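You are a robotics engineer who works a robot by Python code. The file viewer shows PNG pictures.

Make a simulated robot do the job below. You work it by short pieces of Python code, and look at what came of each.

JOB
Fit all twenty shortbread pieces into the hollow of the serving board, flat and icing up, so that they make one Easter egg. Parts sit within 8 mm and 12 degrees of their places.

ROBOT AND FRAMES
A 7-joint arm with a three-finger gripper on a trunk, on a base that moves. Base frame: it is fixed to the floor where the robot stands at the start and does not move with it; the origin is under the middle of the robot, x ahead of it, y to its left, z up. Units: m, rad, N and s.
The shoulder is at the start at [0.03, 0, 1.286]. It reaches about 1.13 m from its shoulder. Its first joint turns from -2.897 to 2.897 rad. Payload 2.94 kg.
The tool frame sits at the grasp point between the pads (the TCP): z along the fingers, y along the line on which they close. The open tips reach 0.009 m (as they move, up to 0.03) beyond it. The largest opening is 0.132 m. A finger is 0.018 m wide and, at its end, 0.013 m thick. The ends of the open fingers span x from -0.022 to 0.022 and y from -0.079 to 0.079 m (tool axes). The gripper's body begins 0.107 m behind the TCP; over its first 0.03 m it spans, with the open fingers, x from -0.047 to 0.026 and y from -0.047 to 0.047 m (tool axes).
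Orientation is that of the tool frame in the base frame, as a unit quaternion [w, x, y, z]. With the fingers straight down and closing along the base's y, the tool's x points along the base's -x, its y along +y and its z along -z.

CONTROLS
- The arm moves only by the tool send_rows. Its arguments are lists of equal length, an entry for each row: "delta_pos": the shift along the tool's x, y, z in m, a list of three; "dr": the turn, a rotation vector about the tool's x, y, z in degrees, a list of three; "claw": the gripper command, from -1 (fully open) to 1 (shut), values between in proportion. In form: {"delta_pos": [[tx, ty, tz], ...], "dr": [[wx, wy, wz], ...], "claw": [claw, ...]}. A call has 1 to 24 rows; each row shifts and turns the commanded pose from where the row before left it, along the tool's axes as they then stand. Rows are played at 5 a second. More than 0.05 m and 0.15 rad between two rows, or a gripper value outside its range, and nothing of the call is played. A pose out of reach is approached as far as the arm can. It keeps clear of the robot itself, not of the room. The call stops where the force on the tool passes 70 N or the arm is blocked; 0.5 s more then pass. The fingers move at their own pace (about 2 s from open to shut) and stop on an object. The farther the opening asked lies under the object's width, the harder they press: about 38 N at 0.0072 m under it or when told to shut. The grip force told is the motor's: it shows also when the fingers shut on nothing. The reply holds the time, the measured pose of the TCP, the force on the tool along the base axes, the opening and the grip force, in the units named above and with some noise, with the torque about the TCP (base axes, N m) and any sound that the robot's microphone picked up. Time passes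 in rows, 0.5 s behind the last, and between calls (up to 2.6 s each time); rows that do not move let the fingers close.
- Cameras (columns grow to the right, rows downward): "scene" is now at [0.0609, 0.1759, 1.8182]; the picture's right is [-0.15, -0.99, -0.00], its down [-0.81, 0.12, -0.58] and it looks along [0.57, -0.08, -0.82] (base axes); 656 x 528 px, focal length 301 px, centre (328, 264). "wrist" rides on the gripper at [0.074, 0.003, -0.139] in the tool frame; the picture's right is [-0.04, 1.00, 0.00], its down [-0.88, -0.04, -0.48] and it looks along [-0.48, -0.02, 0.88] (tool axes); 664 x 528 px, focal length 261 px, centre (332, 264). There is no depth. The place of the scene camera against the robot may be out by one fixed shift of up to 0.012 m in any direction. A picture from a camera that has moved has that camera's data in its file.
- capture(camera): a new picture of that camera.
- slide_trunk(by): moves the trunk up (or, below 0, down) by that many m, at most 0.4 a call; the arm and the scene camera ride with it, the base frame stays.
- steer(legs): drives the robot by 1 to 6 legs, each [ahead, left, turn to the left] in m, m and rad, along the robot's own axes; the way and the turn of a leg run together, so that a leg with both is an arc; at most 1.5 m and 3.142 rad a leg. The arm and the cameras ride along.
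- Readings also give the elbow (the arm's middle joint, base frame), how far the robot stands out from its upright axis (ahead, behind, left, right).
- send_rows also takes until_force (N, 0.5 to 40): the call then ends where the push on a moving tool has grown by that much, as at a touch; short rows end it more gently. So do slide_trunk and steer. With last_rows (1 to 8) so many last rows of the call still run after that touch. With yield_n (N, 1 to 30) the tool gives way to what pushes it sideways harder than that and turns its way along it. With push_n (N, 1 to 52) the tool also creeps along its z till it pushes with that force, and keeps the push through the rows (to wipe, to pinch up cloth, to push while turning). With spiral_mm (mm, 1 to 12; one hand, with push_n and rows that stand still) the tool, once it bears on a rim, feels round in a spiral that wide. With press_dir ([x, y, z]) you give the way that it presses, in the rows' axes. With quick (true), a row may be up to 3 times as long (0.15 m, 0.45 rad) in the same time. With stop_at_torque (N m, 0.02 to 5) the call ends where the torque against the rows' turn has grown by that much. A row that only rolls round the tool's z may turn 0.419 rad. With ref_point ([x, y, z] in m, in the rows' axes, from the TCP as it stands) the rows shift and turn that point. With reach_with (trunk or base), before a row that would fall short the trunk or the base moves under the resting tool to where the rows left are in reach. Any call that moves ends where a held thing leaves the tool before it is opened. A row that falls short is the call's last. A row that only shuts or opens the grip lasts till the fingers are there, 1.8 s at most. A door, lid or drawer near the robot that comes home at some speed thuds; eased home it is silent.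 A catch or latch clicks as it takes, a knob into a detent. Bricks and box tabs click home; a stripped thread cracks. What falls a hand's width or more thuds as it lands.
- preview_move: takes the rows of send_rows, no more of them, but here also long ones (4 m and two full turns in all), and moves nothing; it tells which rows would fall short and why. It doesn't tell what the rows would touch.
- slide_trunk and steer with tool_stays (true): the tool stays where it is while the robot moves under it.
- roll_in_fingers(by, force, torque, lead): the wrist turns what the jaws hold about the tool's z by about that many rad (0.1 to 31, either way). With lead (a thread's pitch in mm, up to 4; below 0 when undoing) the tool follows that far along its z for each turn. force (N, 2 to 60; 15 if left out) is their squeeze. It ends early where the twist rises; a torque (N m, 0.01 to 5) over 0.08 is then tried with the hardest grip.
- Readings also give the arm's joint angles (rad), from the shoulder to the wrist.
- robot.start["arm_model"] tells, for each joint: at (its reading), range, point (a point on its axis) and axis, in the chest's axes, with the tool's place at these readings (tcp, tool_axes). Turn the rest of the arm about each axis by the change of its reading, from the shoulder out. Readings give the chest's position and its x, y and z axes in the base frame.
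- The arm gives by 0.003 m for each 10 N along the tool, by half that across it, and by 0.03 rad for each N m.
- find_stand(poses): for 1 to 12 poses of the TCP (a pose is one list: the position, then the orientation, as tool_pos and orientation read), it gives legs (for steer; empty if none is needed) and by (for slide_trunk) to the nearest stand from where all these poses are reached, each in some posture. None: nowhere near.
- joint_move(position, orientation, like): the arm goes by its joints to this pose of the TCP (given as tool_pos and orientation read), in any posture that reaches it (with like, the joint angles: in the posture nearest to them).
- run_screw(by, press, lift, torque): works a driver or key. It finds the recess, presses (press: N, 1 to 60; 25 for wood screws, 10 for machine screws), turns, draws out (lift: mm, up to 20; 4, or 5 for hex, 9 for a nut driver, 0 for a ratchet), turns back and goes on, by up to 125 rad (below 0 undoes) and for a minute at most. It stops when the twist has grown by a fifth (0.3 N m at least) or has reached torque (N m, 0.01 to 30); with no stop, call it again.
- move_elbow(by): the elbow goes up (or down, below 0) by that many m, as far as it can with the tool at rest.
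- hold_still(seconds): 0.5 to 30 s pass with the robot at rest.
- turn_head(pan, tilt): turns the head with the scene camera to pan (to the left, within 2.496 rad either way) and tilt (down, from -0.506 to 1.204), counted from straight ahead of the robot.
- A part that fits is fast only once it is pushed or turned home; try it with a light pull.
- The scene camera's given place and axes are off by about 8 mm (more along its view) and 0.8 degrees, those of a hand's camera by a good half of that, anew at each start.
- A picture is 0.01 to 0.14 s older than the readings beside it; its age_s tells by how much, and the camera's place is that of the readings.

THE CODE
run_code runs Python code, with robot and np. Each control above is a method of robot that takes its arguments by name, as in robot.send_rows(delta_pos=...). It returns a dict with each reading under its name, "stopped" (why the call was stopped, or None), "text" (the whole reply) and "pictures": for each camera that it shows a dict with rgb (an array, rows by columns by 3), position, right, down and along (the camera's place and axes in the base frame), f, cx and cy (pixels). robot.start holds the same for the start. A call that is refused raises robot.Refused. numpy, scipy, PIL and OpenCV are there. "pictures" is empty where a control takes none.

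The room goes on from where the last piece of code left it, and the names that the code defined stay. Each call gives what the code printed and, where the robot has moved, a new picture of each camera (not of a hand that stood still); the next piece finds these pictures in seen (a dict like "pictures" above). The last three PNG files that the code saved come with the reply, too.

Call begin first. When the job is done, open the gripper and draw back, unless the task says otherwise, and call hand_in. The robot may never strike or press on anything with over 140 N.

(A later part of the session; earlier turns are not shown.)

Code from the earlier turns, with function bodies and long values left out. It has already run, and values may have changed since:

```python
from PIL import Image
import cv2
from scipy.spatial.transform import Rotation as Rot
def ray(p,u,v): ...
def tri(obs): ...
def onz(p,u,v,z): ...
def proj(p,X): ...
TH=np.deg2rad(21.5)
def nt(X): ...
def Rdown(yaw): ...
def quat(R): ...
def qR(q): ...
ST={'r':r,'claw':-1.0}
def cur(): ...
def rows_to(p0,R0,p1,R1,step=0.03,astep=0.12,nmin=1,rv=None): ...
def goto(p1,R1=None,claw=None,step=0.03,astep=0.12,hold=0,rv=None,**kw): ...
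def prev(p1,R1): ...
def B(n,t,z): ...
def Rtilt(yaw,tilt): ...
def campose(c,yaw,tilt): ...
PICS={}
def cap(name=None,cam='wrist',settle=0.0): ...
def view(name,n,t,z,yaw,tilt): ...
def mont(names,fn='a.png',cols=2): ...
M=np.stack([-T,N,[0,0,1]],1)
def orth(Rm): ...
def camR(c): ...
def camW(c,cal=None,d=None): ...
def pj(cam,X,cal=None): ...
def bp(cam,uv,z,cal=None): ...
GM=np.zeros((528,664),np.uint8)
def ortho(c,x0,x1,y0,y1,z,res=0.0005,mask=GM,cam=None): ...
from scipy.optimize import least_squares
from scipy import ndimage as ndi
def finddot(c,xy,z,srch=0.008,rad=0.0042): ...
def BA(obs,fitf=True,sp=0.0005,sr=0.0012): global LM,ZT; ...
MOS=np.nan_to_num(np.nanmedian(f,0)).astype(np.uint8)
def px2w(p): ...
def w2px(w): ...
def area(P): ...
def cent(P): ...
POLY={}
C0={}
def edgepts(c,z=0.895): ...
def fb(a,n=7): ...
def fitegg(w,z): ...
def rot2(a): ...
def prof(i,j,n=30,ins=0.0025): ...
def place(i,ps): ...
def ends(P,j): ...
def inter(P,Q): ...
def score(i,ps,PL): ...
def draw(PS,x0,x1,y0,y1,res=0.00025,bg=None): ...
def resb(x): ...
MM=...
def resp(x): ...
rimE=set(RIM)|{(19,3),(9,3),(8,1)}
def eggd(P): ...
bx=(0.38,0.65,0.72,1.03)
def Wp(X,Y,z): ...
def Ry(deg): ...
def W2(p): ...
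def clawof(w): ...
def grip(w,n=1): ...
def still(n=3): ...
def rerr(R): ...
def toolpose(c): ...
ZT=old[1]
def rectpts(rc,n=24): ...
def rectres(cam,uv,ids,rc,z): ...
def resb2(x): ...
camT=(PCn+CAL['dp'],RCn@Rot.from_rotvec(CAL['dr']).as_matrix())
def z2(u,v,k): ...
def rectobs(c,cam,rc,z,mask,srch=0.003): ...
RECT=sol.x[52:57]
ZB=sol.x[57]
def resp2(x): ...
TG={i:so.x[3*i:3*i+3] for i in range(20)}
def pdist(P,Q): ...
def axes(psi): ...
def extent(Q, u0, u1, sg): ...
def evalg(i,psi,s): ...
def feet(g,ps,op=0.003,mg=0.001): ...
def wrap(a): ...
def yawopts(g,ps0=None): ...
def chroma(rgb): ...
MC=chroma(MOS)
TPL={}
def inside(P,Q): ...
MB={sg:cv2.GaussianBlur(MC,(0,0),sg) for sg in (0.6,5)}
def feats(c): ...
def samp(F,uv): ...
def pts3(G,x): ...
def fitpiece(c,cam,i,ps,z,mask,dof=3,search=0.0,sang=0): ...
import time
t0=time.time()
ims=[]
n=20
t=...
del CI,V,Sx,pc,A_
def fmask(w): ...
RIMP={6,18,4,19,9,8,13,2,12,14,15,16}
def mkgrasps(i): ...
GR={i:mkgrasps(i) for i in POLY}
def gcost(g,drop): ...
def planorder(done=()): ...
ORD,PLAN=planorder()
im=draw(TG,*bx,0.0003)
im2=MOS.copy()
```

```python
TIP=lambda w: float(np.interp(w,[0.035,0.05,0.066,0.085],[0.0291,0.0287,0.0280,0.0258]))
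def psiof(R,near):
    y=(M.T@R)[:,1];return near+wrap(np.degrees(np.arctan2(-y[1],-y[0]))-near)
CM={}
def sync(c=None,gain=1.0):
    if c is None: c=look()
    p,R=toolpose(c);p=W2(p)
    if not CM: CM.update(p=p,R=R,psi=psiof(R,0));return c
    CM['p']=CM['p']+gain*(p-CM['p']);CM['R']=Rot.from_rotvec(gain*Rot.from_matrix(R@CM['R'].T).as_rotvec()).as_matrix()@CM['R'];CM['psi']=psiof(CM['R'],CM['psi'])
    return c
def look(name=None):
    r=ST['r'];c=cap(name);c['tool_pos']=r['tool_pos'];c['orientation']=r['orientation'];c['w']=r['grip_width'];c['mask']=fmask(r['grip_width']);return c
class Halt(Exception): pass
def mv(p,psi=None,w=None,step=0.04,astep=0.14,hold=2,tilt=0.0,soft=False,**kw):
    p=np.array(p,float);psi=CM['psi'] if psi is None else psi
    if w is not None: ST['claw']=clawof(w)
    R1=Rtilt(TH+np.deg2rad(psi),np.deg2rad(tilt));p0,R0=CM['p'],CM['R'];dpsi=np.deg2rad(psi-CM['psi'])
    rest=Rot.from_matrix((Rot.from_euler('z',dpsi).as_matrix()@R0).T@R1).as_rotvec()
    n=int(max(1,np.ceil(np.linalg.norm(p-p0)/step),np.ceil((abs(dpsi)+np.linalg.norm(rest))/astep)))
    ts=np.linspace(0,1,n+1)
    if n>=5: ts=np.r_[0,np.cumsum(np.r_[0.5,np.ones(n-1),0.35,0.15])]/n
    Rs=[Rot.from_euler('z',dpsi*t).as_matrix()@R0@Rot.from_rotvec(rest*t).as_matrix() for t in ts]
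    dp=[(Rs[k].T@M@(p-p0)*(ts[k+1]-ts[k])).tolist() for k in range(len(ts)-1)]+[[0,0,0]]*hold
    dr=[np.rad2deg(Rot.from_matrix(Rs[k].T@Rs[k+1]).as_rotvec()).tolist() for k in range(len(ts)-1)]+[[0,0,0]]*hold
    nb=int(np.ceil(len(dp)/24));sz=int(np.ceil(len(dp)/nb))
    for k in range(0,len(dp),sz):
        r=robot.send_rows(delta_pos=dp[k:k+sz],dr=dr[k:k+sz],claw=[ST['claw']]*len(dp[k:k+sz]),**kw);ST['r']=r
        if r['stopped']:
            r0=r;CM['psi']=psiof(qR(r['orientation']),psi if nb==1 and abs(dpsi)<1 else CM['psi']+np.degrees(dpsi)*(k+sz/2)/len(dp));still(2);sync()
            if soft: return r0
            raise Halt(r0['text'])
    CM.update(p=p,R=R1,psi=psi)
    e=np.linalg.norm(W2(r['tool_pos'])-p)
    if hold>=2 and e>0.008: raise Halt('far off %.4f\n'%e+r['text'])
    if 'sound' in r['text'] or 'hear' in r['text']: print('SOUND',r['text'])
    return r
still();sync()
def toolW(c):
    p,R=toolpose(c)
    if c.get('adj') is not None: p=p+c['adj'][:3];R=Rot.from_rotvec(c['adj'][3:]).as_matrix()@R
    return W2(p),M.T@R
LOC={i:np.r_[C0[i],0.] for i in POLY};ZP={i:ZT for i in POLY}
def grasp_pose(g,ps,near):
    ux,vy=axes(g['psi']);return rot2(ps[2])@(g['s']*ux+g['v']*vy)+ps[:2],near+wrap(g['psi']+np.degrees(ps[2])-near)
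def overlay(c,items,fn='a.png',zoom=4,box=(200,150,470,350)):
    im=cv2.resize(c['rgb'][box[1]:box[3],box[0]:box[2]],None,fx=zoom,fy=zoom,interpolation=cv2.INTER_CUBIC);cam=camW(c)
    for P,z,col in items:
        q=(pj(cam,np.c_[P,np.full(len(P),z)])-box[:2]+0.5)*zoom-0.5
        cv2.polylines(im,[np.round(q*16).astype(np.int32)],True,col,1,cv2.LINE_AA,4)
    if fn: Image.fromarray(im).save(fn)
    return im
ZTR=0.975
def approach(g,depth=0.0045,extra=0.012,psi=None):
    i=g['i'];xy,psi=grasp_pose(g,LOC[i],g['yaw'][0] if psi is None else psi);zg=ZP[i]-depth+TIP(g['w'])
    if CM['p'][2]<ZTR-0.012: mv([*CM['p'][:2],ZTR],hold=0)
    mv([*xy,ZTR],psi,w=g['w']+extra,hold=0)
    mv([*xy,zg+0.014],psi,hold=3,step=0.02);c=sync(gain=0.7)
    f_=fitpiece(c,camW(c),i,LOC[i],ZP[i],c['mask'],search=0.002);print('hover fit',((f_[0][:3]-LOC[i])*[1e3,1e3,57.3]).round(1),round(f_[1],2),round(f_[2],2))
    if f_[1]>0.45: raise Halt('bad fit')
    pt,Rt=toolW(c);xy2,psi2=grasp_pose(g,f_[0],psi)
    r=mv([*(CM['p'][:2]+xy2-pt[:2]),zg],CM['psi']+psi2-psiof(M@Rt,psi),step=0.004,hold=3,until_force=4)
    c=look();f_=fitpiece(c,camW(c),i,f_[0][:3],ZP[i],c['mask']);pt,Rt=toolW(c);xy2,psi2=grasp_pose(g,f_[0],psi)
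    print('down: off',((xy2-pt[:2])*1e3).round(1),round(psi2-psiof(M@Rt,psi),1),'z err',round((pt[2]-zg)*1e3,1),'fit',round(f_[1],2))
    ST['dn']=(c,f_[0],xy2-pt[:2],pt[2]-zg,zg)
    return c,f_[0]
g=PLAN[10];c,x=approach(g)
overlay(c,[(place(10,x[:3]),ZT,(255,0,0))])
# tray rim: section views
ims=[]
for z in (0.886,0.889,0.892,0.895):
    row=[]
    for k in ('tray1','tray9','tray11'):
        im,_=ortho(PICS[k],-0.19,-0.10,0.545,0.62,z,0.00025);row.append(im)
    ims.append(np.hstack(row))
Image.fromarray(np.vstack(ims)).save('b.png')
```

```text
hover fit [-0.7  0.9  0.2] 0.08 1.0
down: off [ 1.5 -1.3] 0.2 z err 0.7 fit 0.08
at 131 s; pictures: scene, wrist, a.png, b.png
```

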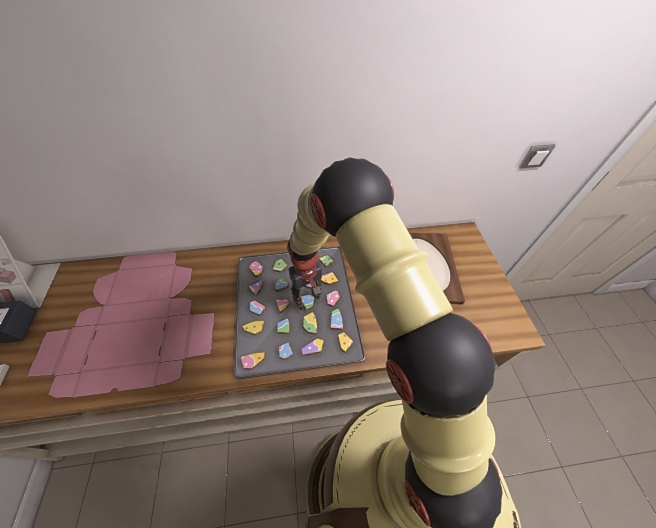

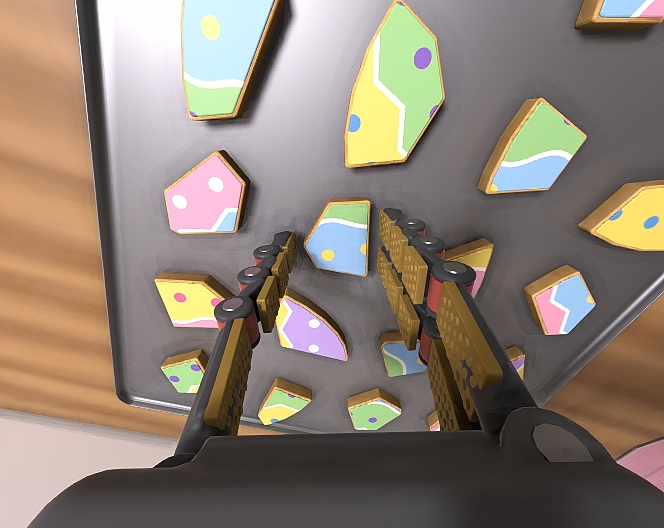

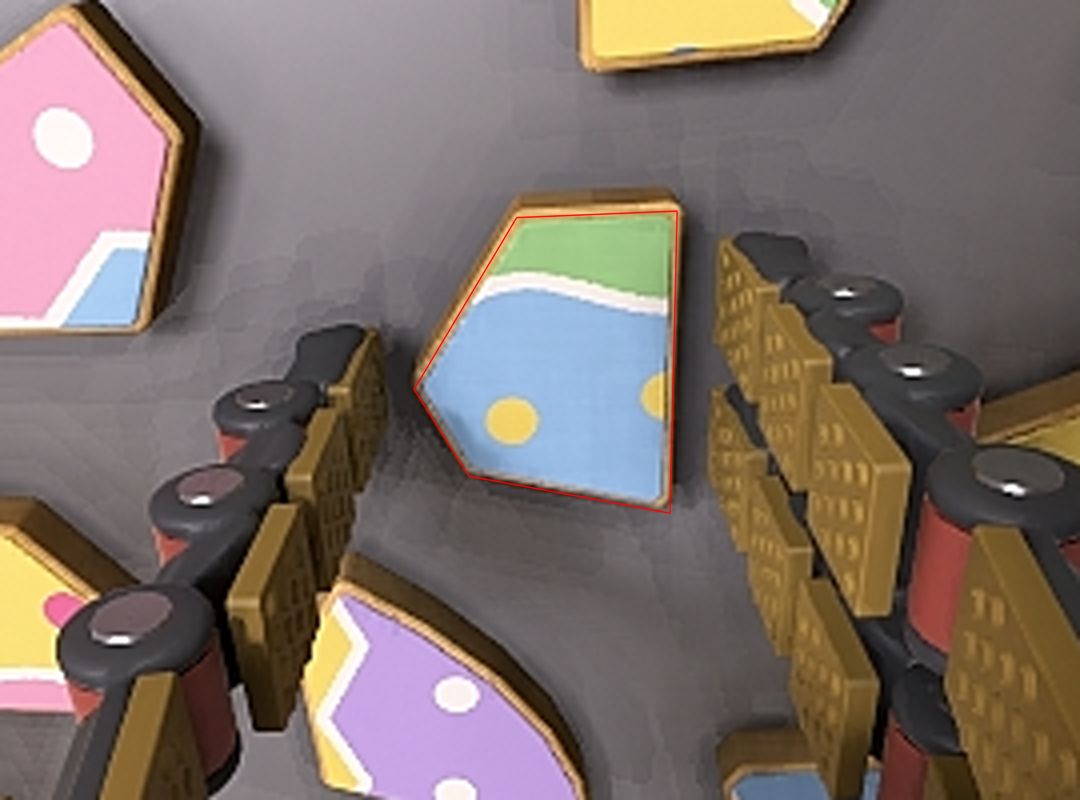

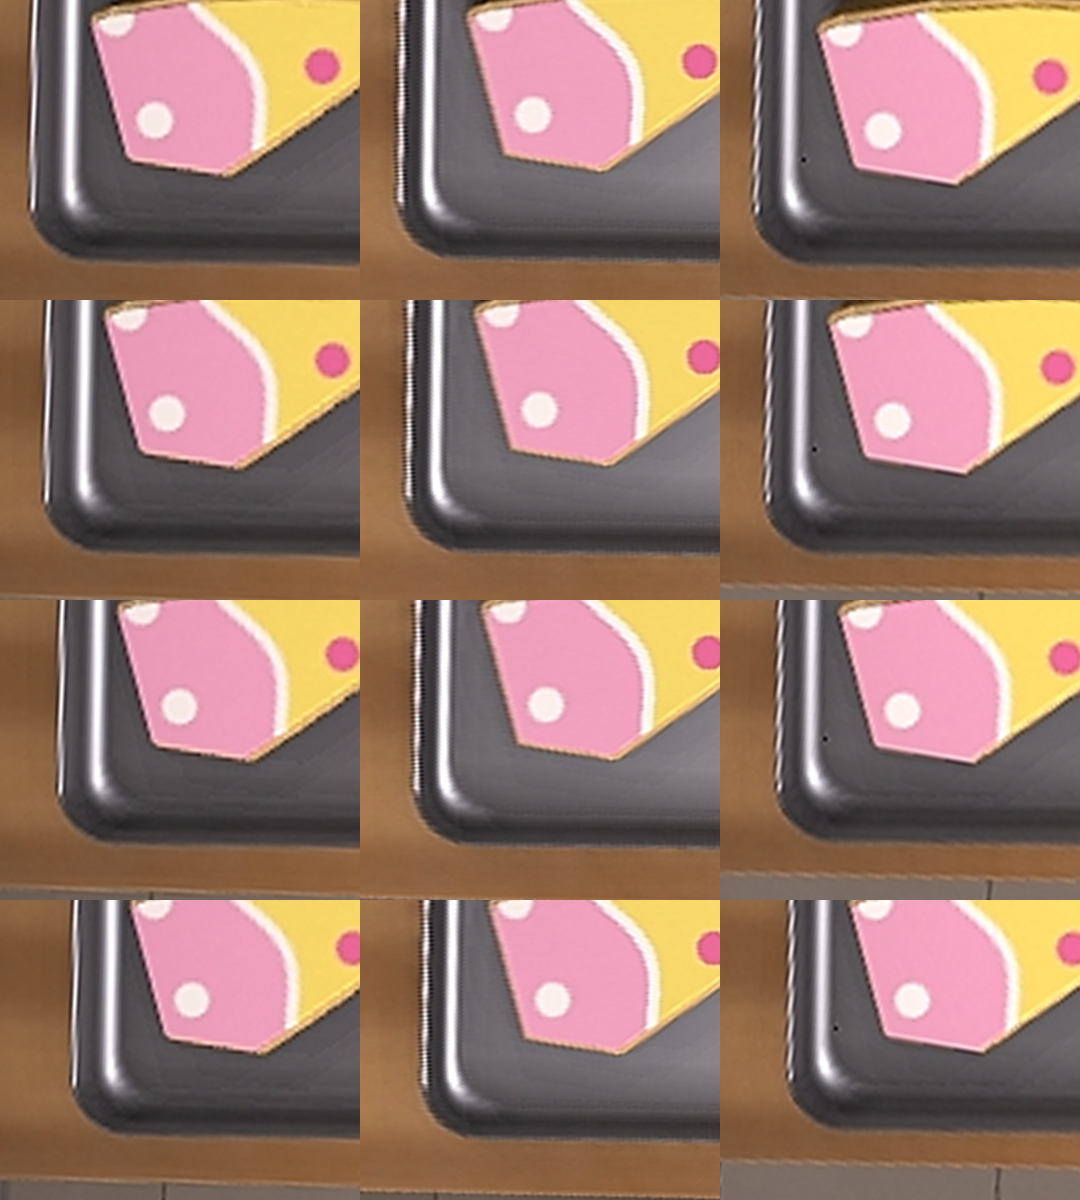

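```python
def pieceobs(c,ids,cam=None,thr=0.3):
    cam=cam or camW(c);out={}
    for i in ids:
        u=pj(cam,np.r_[LOC[i][:2],ZP[i]])
        if not(20<u[0]<644 and 20<u[1]<420) or np.linalg.norm(np.r_[LOC[i][:2],ZP[i]]-cam[0])>0.36 or (np.r_[LOC[i][:2],ZP[i]]-cam[0])@cam[1][:,2]<0.05: continue
        f_=fitpiece(c,cam,i,LOC[i],ZP[i],c['mask'])
        if f_ and f_[1]<thr and f_[2]>0.6: out[i]=f_
    return out
PP=np.array([[0.012,0],[-0.012,0]])
def locate(c,ids,board=False,sp=0.0005,sr=0.001,sz=None):
    c['adj']=None;cam=camW(c);ob=pieceobs(c,ids,cam);X=[];U=[]
    for i,f_ in ob.items():
        X.append(pts3(PP,np.r_[LOC[i],ZP[i],0,0]));U.append(pj(cam,pts3(PP,f_[0])))
    X=np.array(X).reshape(-1,3);U=np.array(U).reshape(-1,2)
    ro=rectobs(c,cam,RECT,ZB,c['mask']) if board else None
    def res(d):
        cm=camW(c,d=d);o=[d[:3]/sp,d[3:]/sr,((pj(cm,X)-U)/0.25).ravel()]
        if board and len(ro[1]): o.append(rectres(cm,*ro,RECT,ZB)/0.0005)
        return np.concatenate(o)
    so=least_squares(res,np.zeros(6),loss='soft_l1',x_scale=1e-3);c['adj']=so.x
    c['locinfo']=(sorted(ob),len(ro[1]) if board else 0,float(np.median(abs(so.fun[6:]))) if len(so.fun)>6 else -1)
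    return toolW(c)
ALL=list(range(20))
def probe(d,hold=3):
    mv(CM['p']+np.array(d)*1e-3,step=0.004,hold=hold);c=look();p0,_=toolW(c);p,R=locate(c,ALL)
    print(d,'vis-cmd',((p-CM['p'])*1e3).round(2),'read-cmd',((p0-CM['p'])*1e3).round(1),np.degrees(Rot.from_matrix(M@R@CM['R'].T).as_rotvec()).round(2),c['locinfo'][2].__round__(2),len(c['locinfo'][0]))
for d in ([0,0,0],[0,0,0],[1,-1,0],[0,0,0],[-1,0,0],[0,1,0],[0,0,-1],[0,0,5],[0,0,5],[0,0,10],[0,0,-10],[0,0,-5],[0,0,-4],[0.5,0,0],[0.5,0,0],[0,0,0]): probe(d)
```

```text
[0, 0, 0] vis-cmd [-1.34  0.75  0.47] read-cmd [-1.8  1.1  0.7] [-0.21  0.25 -0.21] 0.17 10
[0, 0, 0] vis-cmd [-1.34  0.74  0.45] read-cmd [-1.8  1.1  0.7] [-0.2   0.25 -0.21] 0.16 10
[1, -1, 0] vis-cmd [-0.61  0.3  -0.2 ] read-cmd [-1.1  0.7  0. ] [-0.17  0.23 -0.21] 0.2 10
[0, 0, 0] vis-cmd [-0.56  0.22 -0.14] read-cmd [-1.   0.7  0.1] [-0.18  0.25 -0.21] 0.17 10
[-1, 0, 0] vis-cmd [ 0.44  0.22 -0.15] read-cmd [0.  0.7 0.1] [-0.18  0.24 -0.21] 0.21 10
[0, 1, 0] vis-cmd [-0.84  0.29 -0.65] read-cmd [-1.7  1.1 -0.8] [-0.19  0.26 -0.21] 0.16 10
[0, 0, -1] vis-cmd [-0.89  1.16 -0.35] read-cmd [-0.5  1.2  0.5] [-0.2   0.23 -0.22] 0.35 10
[0, 0, 5] vis-cmd [ 0.26  0.74 -0.39] read-cmd [ 0.6  1.2 -0.6] [-0.19  0.25 -0.2 ] 0.17 10
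[0, 0, 5] vis-cmd [-0.02  0.69  0.02] read-cmd [-0.6  0.8  0. ] [-0.19  0.22 -0.2 ] 0.2 11
[0, 0, 10] vis-cmd [ 1.61  0.33 -0.01] read-cmd [1.7 1.3 0.2] [-0.2   0.23 -0.21] 0.17 11
[0, 0, -10] vis-cmd [-0.04  1.3  -0.02] read-cmd [-0.1  1.7 -0.2] [-0.21  0.23 -0.21] 0.26 11
[0, 0, -5] vis-cmd [-0.16  1.02  0.48] read-cmd [-0.1  2.   0.3] [-0.17  0.25 -0.2 ] 0.14 10
[0, 0, -4] vis-cmd [-0.62  0.83  0.37] read-cmd [-1.1  0.5  0.9] [-0.18  0.23 -0.21] 0.25 10
[0.5, 0, 0] vis-cmd [-0.15  1.41 -0.17] read-cmd [ 0.   2.1 -0.4] [-0.19  0.24 -0.22] 0.14 10
[0.5, 0, 0] vis-cmd [0.64 1.25 0.06] read-cmd [1.  1.  0.5] [-0.19  0.25 -0.22] 0.24 10
[0, 0, 0] vis-cmd [0.59 1.25 0.11] read-cmd [0.9 1.  0.5] [-0.2   0.25 -0.21] 0.2 10
at 147 s; pictures: scene, wrist
```

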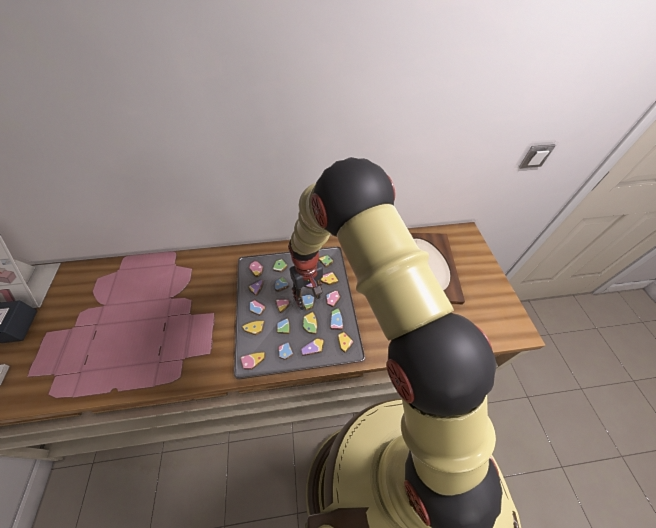

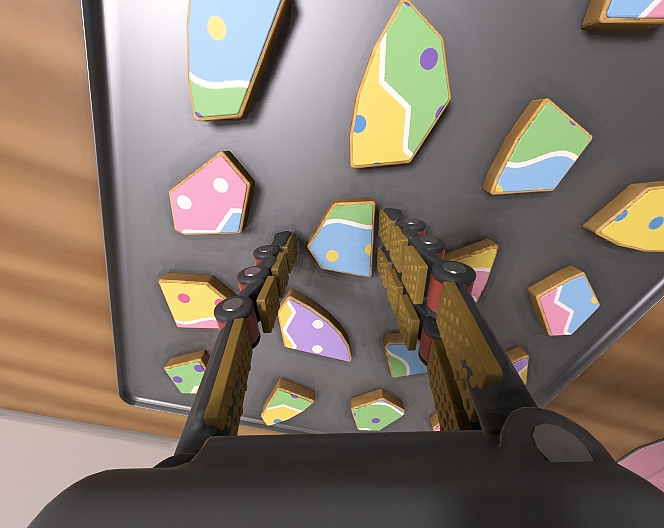

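```python
mv([*CM['p'][:2],0.96],hold=0)
seq=[10,11,15,19,18,14,13,17,16,12,8,9,5,4,6,7,3,2,1,0]
for i in seq:
    psi=0 if i>3 else (90 if i in (2,3) else -90)
    if i==3: mv([0.09,0.9,0.965],90,hold=0)
    if i==1: mv([0.0,0.9,0.965],-90,hold=0)
    xy=C0[i]-axes(psi)[0]*0.0698
    mv([*xy,0.952],psi,w=0.066,hold=4);c=look('top%d'%i);locate(c,ALL)
    print(i,(c['adj']*1e3).round(1),len(c['locinfo'][0]),((camW(c)[0][:2]-C0[i])*1e3).round())
    sync(c,0.3)
mv([0.0,0.85,0.975],0)
def toptile(i,z,res=0.0002,h=0.045):
    c=PICS['top%d'%i];return ortho(c,C0[i][0]-h,C0[i][0]+h,C0[i][1]-h,C0[i][1]+h,z,res,mask=c['mask'])[0]
def sheet(ids,PO,fn,res=0.00015,h=0.0435):
    ims=[]
    for i in ids:
        im=toptile(i,ZT-0.0007,res,h);q=np.c_[(PO[i][:,0]+h)/res,(h-PO[i][:,1])/res]
        cv2.polylines(im,[np.round(q*16).astype(np.int32)],True,(255,0,0),1,cv2.LINE_AA,4);cv2.putText(im,str(i),(10,30),0,1,(0,0,0),2);ims.append(im)
    Image.fromarray(np.vstack([np.hstack(ims[k:k+3]) for k in range(0,len(ims),3)])).save(fn)
sheet([0,1,5,10,12,18],POLY,'a.png')
```

```text
10 [-0.2 -0.5  0.8  0.5  0.3  0.4] 8 [1. 1.]
11 [-0.4 -0.2  0.5  0.2 -0.   0.4] 6 [ 1. -0.]
15 [-0.6 -0.4  0.2  0.2  0.6  1. ] 6 [0. 1.]
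19 [-0.1 -0.9  0.6  1.   0.   1. ] 8 [-1. -1.]
18 [ 0.1 -1.1 -0.2  0.2 -0.5  0.8] 8 [ 0. -0.]
14 [-0.9  0.3  0.4  1.1  0.2  1. ] 9 [ 1. -0.]
13 [-0.3 -0.1 -0.1  0.8 -0.6  0.6] 10 [1. 3.]
17 [-0.5 -0.9 -0.2 -0.5 -0.5 -0.7] 10 [3. 1.]
16 [-0.7 -0.7 -0.3 -0.2  0.5 -0.5] 9 [ 1. -3.]
12 [ 0.2  0.6 -0.4  0.3  0.3 -0.2] 9 [ 4. -3.]
8 [-0.1 -0.4 -0.4  0.2  0.1 -0. ] 8 [ 0. -2.]
9 [-0.4  0.1 -0.1  0.6  0.7 -0.2] 9 [-2. -3.]
5 [-0.1  0.1  0.7  0.2  0.1  0.6] 6 [0. 1.]
4 [-0.2 -0.4 -0.4  0.2 -0.   0.8] 6 [-1.  3.]
6 [-0.7 -0.4  0.   0.4 -0.1 -0.7] 7 [1. 0.]
7 [-0.  -0.7 -0.  -0.  -0.3 -0.2] 5 [ 2. -1.]
3 [ 0.2  0.4 -0.2 -0.6 -0.1  0. ] 8 [2. 1.]
2 [ 0.3 -0.8  0.5 -0.5  0.2 -0.1] 6 [-1. -1.]
1 [-0.3 -0.3  0.2 -0.3  0.3 -0.1] 9 [0. 3.]
0 [-0.9  0.  -0.2  1.1  0.6 -1.3] 10 [-3.  0.]
at 191 s; pictures: scene, wrist, a.png
```

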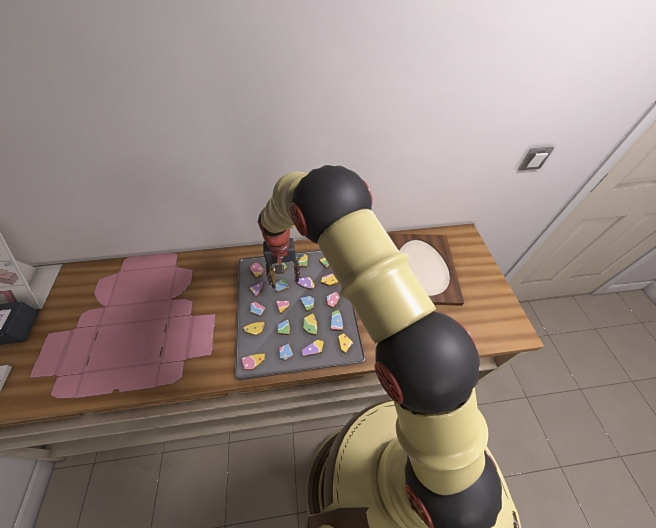

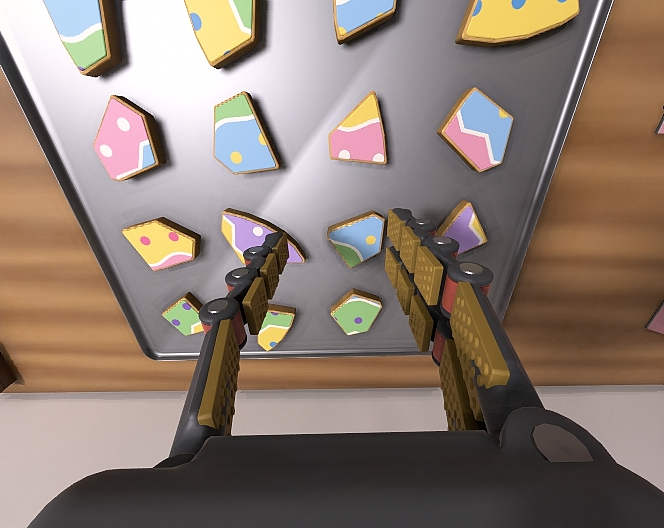

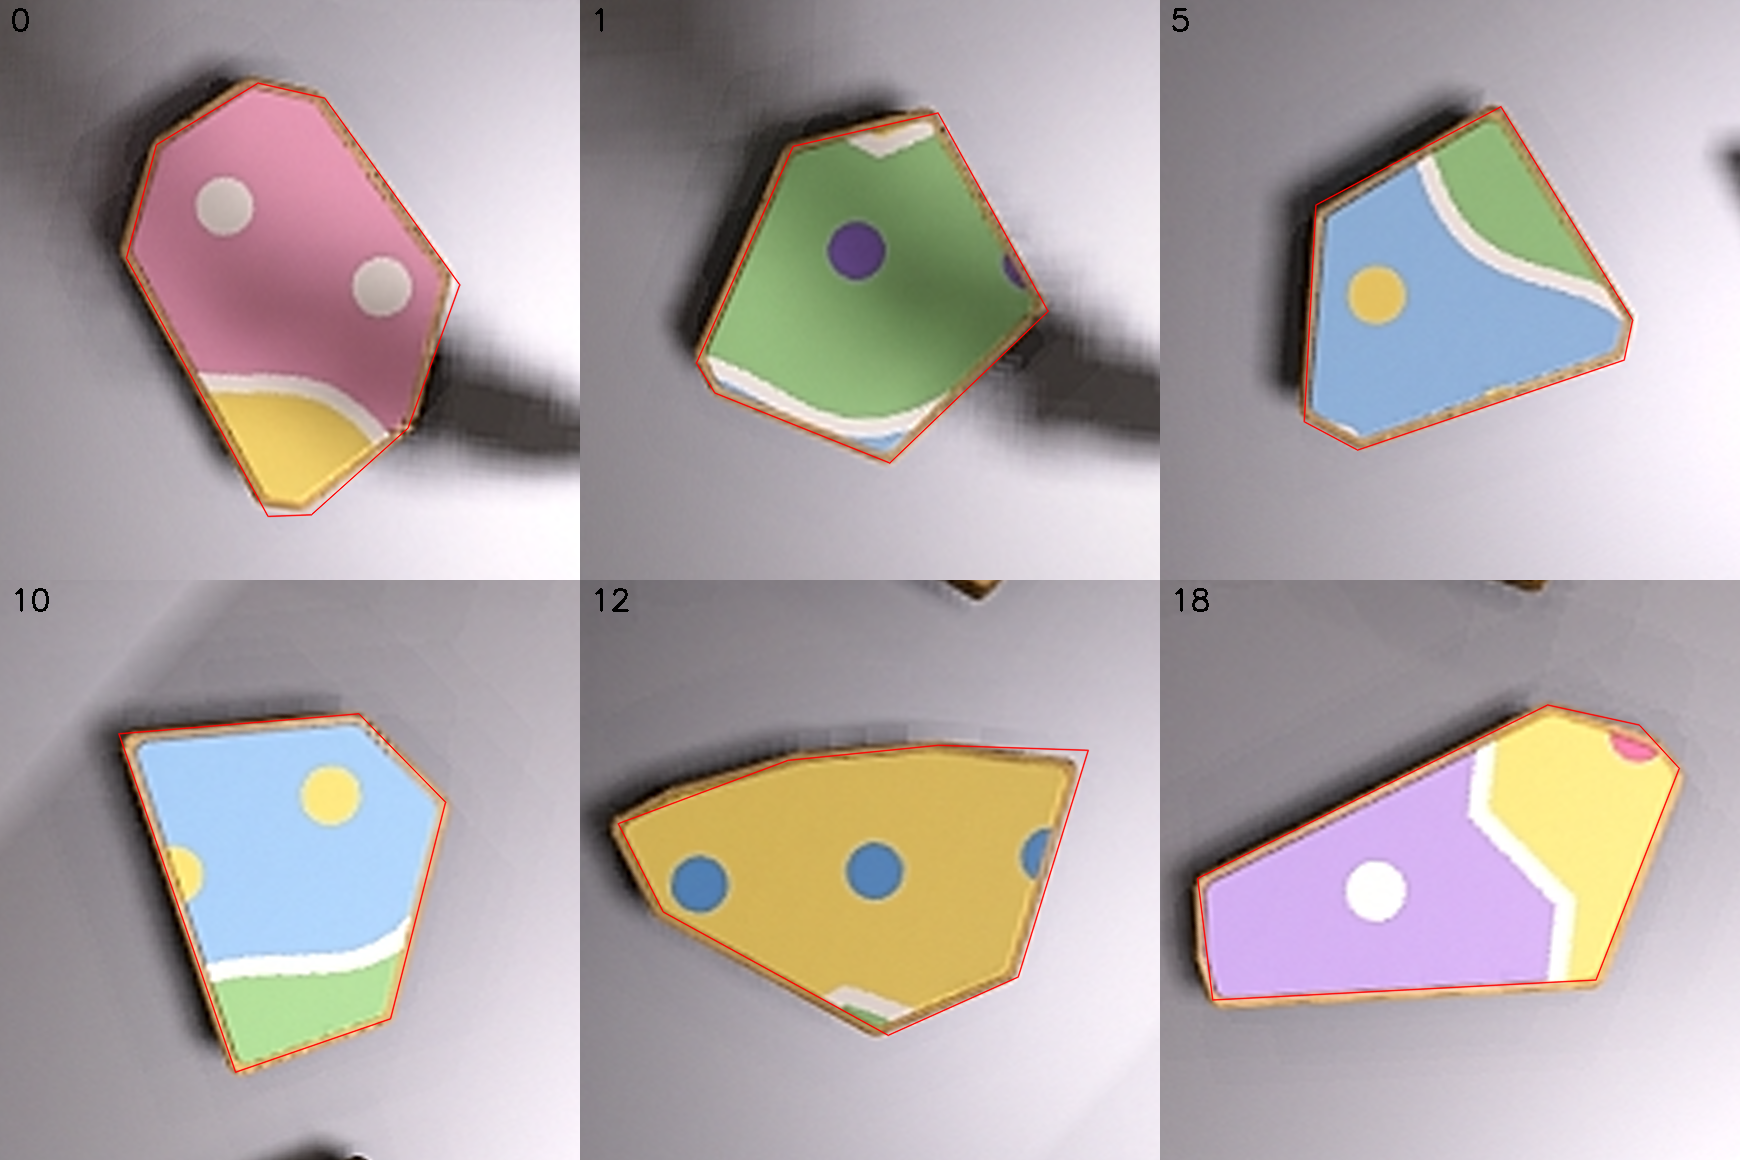

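```python
POLY0={i:POLY[i].copy() for i in POLY};DENSE={}
def refit(i,P):
    c=PICS['top%d'%i];cam=camW(c);g=c['rgb'].astype(np.float32);Yl=g[...,0]-g[...,2]+0.3*(g[...,1]-g[...,2])
    lines=[];dn=[]
    for j in range(len(P)):
        a,b=P[j],P[(j+1)%len(P)];L=np.linalg.norm(b-a);u=(b-a)/L;nn=np.array([u[1],-u[0]]);mgn=min(0.0025,L*0.3)
        ts=np.linspace(mgn,L-mgn,max(5,int(L/0.0007)));oo=np.arange(0.0035,-0.003,-0.00005);pts=[]
        for t in ts:
            Q=a+t*u+oo[:,None]*nn+np.array([-0.0004,0,0.0004])[:,None,None]*u+C0[i];uv=pj(cam,np.concatenate([Q,np.full(Q.shape[:2]+(1,),ZT-0.0007)],-1))
            v=ndi.map_coordinates(Yl,[uv[...,1],uv[...,0]],order=1).mean(0);b0=np.median(v[:20]);k=np.argmax(v>b0+28)
            if k<5: continue
            top=v[k:k+16].max();k2=np.argmax(v>(b0+top)/2);pts.append((t,oo[k2]+0.000025))
        pts=np.array(pts);m=np.ones(len(pts),bool)
        for _ in range(3):
            co=np.polyfit(pts[m,0],pts[m,1],1) if L>0.012 else np.array([np.clip(np.polyfit(pts[m,0],pts[m,1],1)[0],-0.2,0.2),0]);co[1]=np.mean(pts[m,1]-co[0]*pts[m,0]);e=abs(np.polyval(co,pts[:,0])-pts[:,1]);m=e<max(0.0003,2.5*np.median(e))
        lines.append((a+co[1]*nn,u+co[0]*nn));dn.append(a+pts[:,:1]*u+pts[:,1:]*nn)
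    out=[]
    for j in range(len(P)):
        (p1,d1),(p2,d2)=lines[j-1],lines[j]
        if abs(d1[0]*d2[1]-d1[1]*d2[0])<0.33 and d1@d2>0:
            q1=p1+d1*((P[j]-p1)@d1)/(d1@d1);out.append((q1+p2)/2)
        else: out.append(p1+d1*np.linalg.solve(np.c_[d1,-d2],p2-p1)[0])
    return np.array(out),dn
for i in POLY:
    P,_=refit(i,POLY0[i]);POLY[i],DENSE[i]=refit(i,P)
print({i:round(np.linalg.norm(POLY[i]-POLY0[i],axis=1).max()*1e3,1) for i in POLY})
sheet([0,1,2,3,4,5,6,7,8],POLY,'a.png',0.0002);sheet([9,10,11,12,13,14,15,16,17,18,19,0],POLY,'b.png',0.0002)
def resp2(x):
    Ps=x[:60].reshape(20,3);o=list(resp(x[:61])[:-3])
    for (i,j) in sorted(rimE):
        Q=DENSE[i][j][[1,len(DENSE[i][j])//2,-2]]@rot2(Ps[i][2]).T+Ps[i][:2];o+=list((eggd(Q)-x[61])/0.0008)
    return np.array(o)
so=least_squares(resp2,np.r_[np.array([TG[i] for i in range(20)]).ravel(),0.0024,0.002]);print('gap',so.x[60:],so.fun[:3*len(MM)].reshape(-1,3).std(0)*[.5,.5,2],so.fun[3*len(MM):].std()*0.8)
TG1=TG;TG={i:so.x[3*i:3*i+3] for i in range(20)}
print({i:(round(float(min(pdist(place(i,TG[i]),place(k,TG[k])) for k in TG if k!=i))*1e3,1),round(float(eggd(place(i,TG[i])).min())*1e3,1)) for i in TG})
```

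```text
{0: np.float64(2.2), 1: np.float64(1.7), 2: np.float64(2.1), 3: np.float64(1.9), 4: np.float64(2.6), 5: np.float64(1.5), 6: np.float64(2.2), 7: np.float64(1.9), 8: np.float64(2.0), 9: np.float64(3.3), 10: np.float64(1.5), 11: np.float64(2.0), 12: np.float64(3.2), 13: np.float64(1.5), 14: np.float64(2.0), 15: np.float64(2.7), 16: np.float64(2.6), 17: np.float64(1.9), 18: np.float64(3.2), 19: np.float64(2.6)}
gap [0.00099781 0.00027038] [0.12577428 0.08704007 0.41121874] 0.2187395092346919
{0: (0.7, 42.0), 1: (0.9, 35.4), 2: (-0.2, -0.2), 3: (0.8, 17.4), 4: (1.0, -0.5), 5: (-0.2, 39.4), 6: (1.0, -1.2), 7: (0.8, 20.0), 8: (0.8, -1.0), 9: (0.9, -1.1), 10: (0.8, 27.4), 11: (0.9, 38.4), 12: (0.9, -1.0), 13: (0.8, -0.9), 14: (0.8, -0.3), 15: (0.8, -0.5), 16: (0.8, -0.4), 17: (0.8, 69.4), 18: (0.7, -1.0), 19: (0.8, -0.3)}
at 191 s; pictures: a.png, b.png
```

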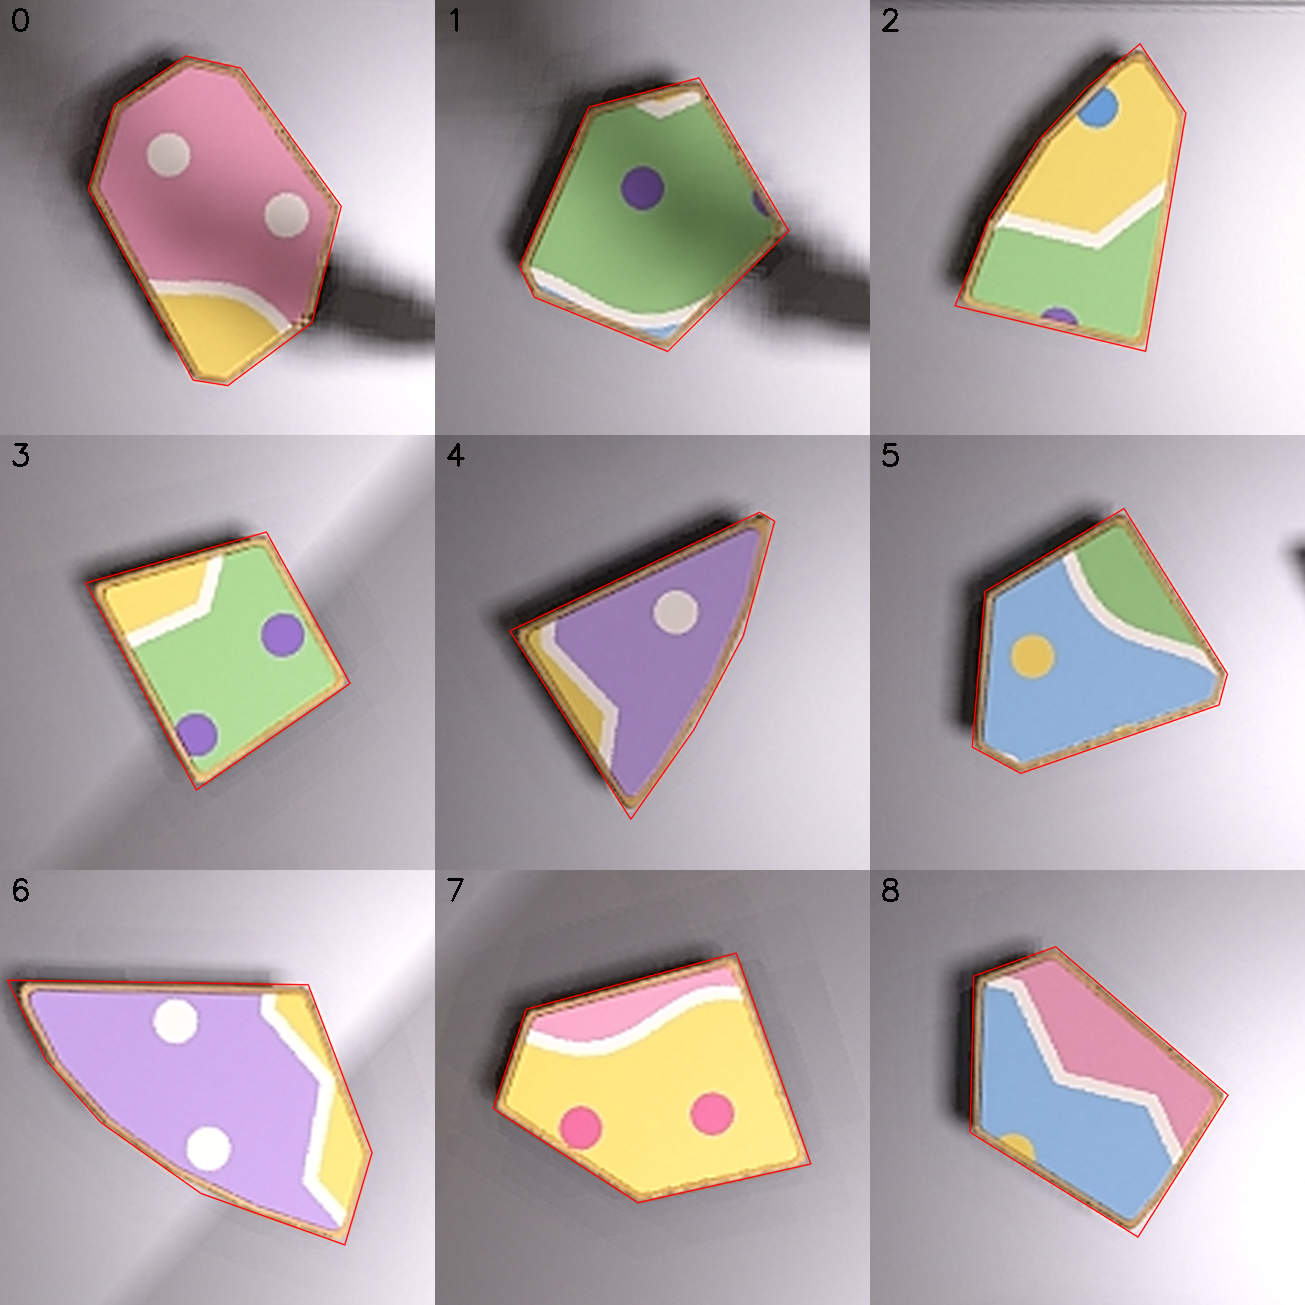

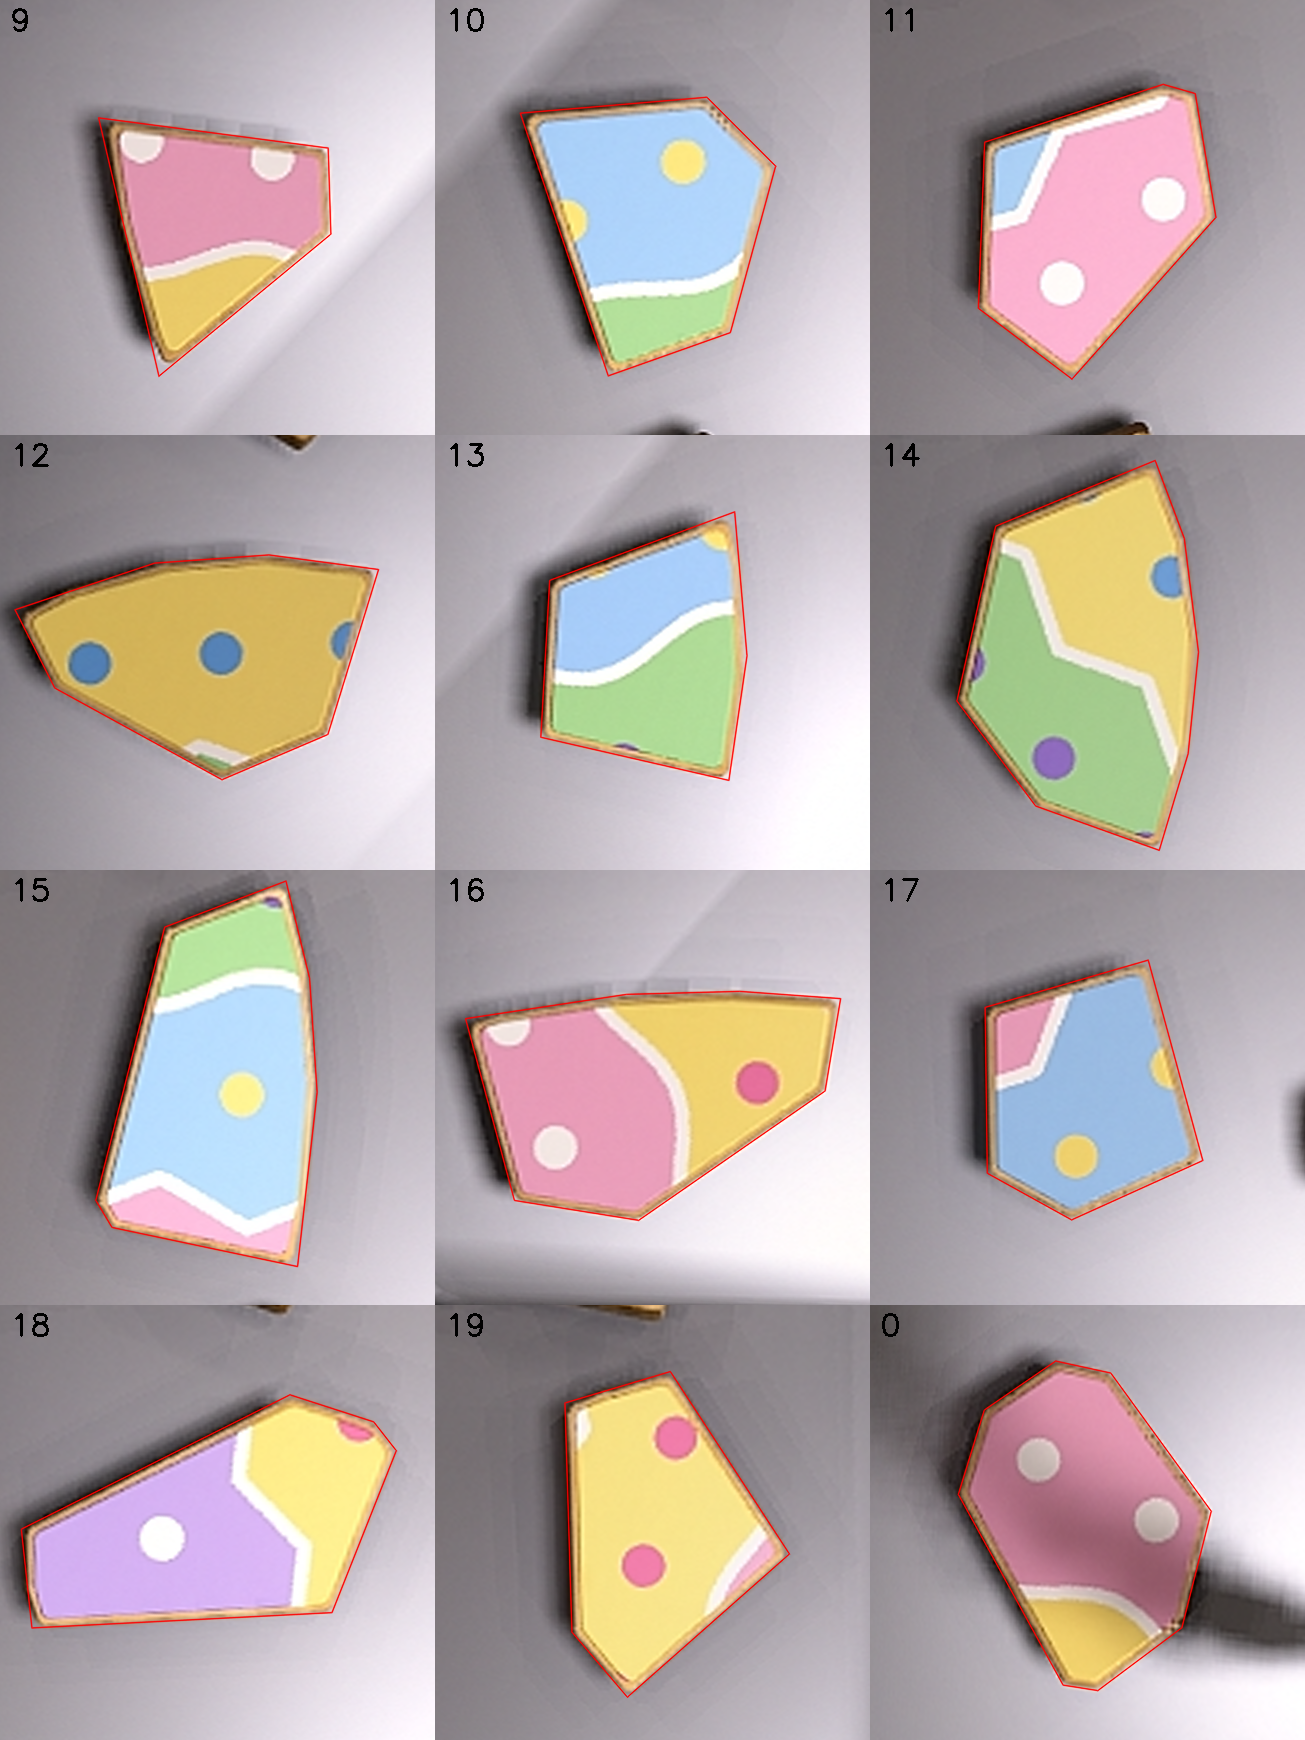

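```python
def clip(P,p,nn):
    out=[];d=(P-p)@nn
    for k in range(len(P)):
        k2=(k+1)%len(P)
        if d[k]<=0: out.append(P[k])
        if d[k]*d[k2]<0: out.append(P[k]+(P[k2]-P[k])*d[k]/(d[k]-d[k2]))
    return np.array(out)
def mkround(i,bias=0.00035,r=0.0015):
    P=POLY[i];H=[];rj=[j for j in range(len(P)) if (i,j) in rimE]
    for j in range(len(P)):
        if j in rj: continue
        d=P[(j+1)%len(P)]-P[j];H.append((P[j],np.array([d[1],-d[0]])/np.linalg.norm(d)))
    if rj:
        Q=np.vstack([DENSE[i][j] for j in rj]);c0=Q.mean(0);nn=sum((lambda d:np.array([d[1],-d[0]]))(P[(j+1)%len(P)]-P[j]) for j in rj);nn/=np.linalg.norm(nn);u=np.array([-nn[1],nn[0]])
        t=(Q-c0)@u;co=np.polyfit(t,(Q-c0)@nn,3 if np.ptp(t)>0.05 else 2)
        for tt in np.linspace(t.min()-0.002,t.max()+0.002,int(np.ptp(t)/0.005)+2):
            sl=np.polyval(np.polyder(co),tt);m_=nn-sl*u;H.append((c0+tt*u+np.polyval(co,tt)*nn,m_/np.linalg.norm(m_)))
    Q=np.array([[-.1,-.1],[.1,-.1],[.1,.1],[-.1,.1]])
    for p,nn in H: Q=clip(Q,p-nn*(bias+r),nn)
    out=[]
    for k in range(len(Q)):
        d1=Q[k]-Q[k-1];d2=Q[(k+1)%len(Q)]-Q[k];a1=np.arctan2(-d1[0],d1[1]);da=(np.arctan2(-d2[0],d2[1])-a1+np.pi)%(2*np.pi)-np.pi
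        for a in (np.linspace(a1,a1+da,int(da/0.6)+2) if da>0.2 else [a1+da/2]): out.append(Q[k]+r*np.array([np.cos(a),np.sin(a)]))
    return np.array(out)
RND={i:mkround(i) for i in POLY}
def plr(i,ps): return RND[i]@rot2(ps[2]).T+ps[:2]
print({i:(round(float(min(pdist(plr(i,TG[i]),plr(k,TG[k])) for k in TG if k!=i))*1e3,1),round(float(eggd(plr(i,TG[i])).min())*1e3,1)) for i in TG})
def evalg(i,psi,s):
    ux,vy=axes(psi);Q=np.c_[RND[i]@ux-s,RND[i]@vy]
    a=extent(Q,-0.0215,-0.0045,1);b=extent(Q,0.0045,0.0215,1);c=extent(Q,-0.0085,0.0085,-1)
    if a is None or b is None or abs(a[0]-b[0])>0.0008: return None
    lo,hi=a[1],b[2];marg=min(c[2]-lo,hi-c[1])
    return dict(i=i,psi=psi,s=s,w=max(a[0],b[0])+c[0],v=(max(a[0],b[0])-c[0])/2,al=abs(c[3]),ad=max(abs(a[3]),abs(b[3])),marg=marg,u3=(c[1]+c[2])/2,lo=lo,hi=hi)
GR={i:mkgrasps(i) for i in POLY}
g=GR[10][0];print(g)
c,x=approach(g)
def trim(g,tol=0.0011,ztol=0.0005,n=3):
    i=g['i']
    for k in range(n+1):
        c=look();pt,Rt=locate(c,[j for j in ALL if ZP[j]==ZP[i]],board=ZP[i]>0.9);f_=fitpiece(c,camW(c),i,LOC[i],ZP[i],c['mask'])
        xy2,psi2=grasp_pose(g,f_[0],CM['psi']);d=np.r_[xy2-pt[:2],ST['dn'][4]-pt[2]];print(' trim',(d*1e3).round(1))
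        if (np.linalg.norm(d[:2])<tol and abs(d[2])<ztol) or k==n: break
        mv(CM['p']+d*0.8,hold=3)
    ST['ztool']=pt[2]-ZP[i];return c
trim(g)
for dw in (0.003,-0.001,-0.004):
    r=grip(g['w']+dw);r=still(2);print(dw,r['grip_width'],r['gripper_force'],r['mean force'])
c=look('held10');overlay(c,[(plr(10,LOC[10]),ZT,(255,0,0))])
```

```text
{0: (1.4, 42.5), 1: (1.6, 36.3), 2: (1.6, 0.5), 3: (1.6, 18.9), 4: (1.7, 0.3), 5: (1.5, 40.1), 6: (1.7, -0.0), 7: (1.5, 21.3), 8: (1.5, 0.4), 9: (1.6, 0.7), 10: (1.5, 28.5), 11: (1.6, 39.0), 12: (1.6, 0.5), 13: (1.5, 0.4), 14: (1.5, 0.4), 15: (1.5, 0.4), 16: (1.6, 0.5), 17: (1.5, 70.7), 18: (1.4, 0.1), 19: (1.5, 0.4)}
{'i': 10, 'psi': np.float64(18.50372343960961), 's': np.float64(1.734723475976807e-17), 'w': np.float64(0.044074667075902504), 'v': np.float64(-0.0038766789791830625), 'al': 0.0, 'ad': np.float64(3.8848492872598105e-15), 'marg': np.float64(0.018638001219519595), 'u3': np.float64(-0.002111915373847237), 'lo': -0.0215, 'hi': 0.0215, 'e': 4, 'cost': np.float64(0.020907124435745227), 'blk': frozenset({1, 17, 15}), 'yaw': (np.float64(18.503723439609615), np.float64(-23.94237989665072))}
hover fit [-0.4  0.3  0.1] 0.07 1.0
down: off [ 0.1 -0.5] 0.0 z err 0.7 fit 0.08
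 trim [ 0.1 -0.4 -0.9]
 trim [-0.6  0.6  0.8]
 trim [ 0.4 -0.3 -0.5]
0.003 0.0474 0.1 [-0.15, 0.09, -0.09]
-0.001 0.044 3.3 [0.15, -0.05, -0.45]
-0.004 0.044 16.7 [0.12, 0.11, 0.18]
at 202 s; pictures: scene, wrist, a.png
```

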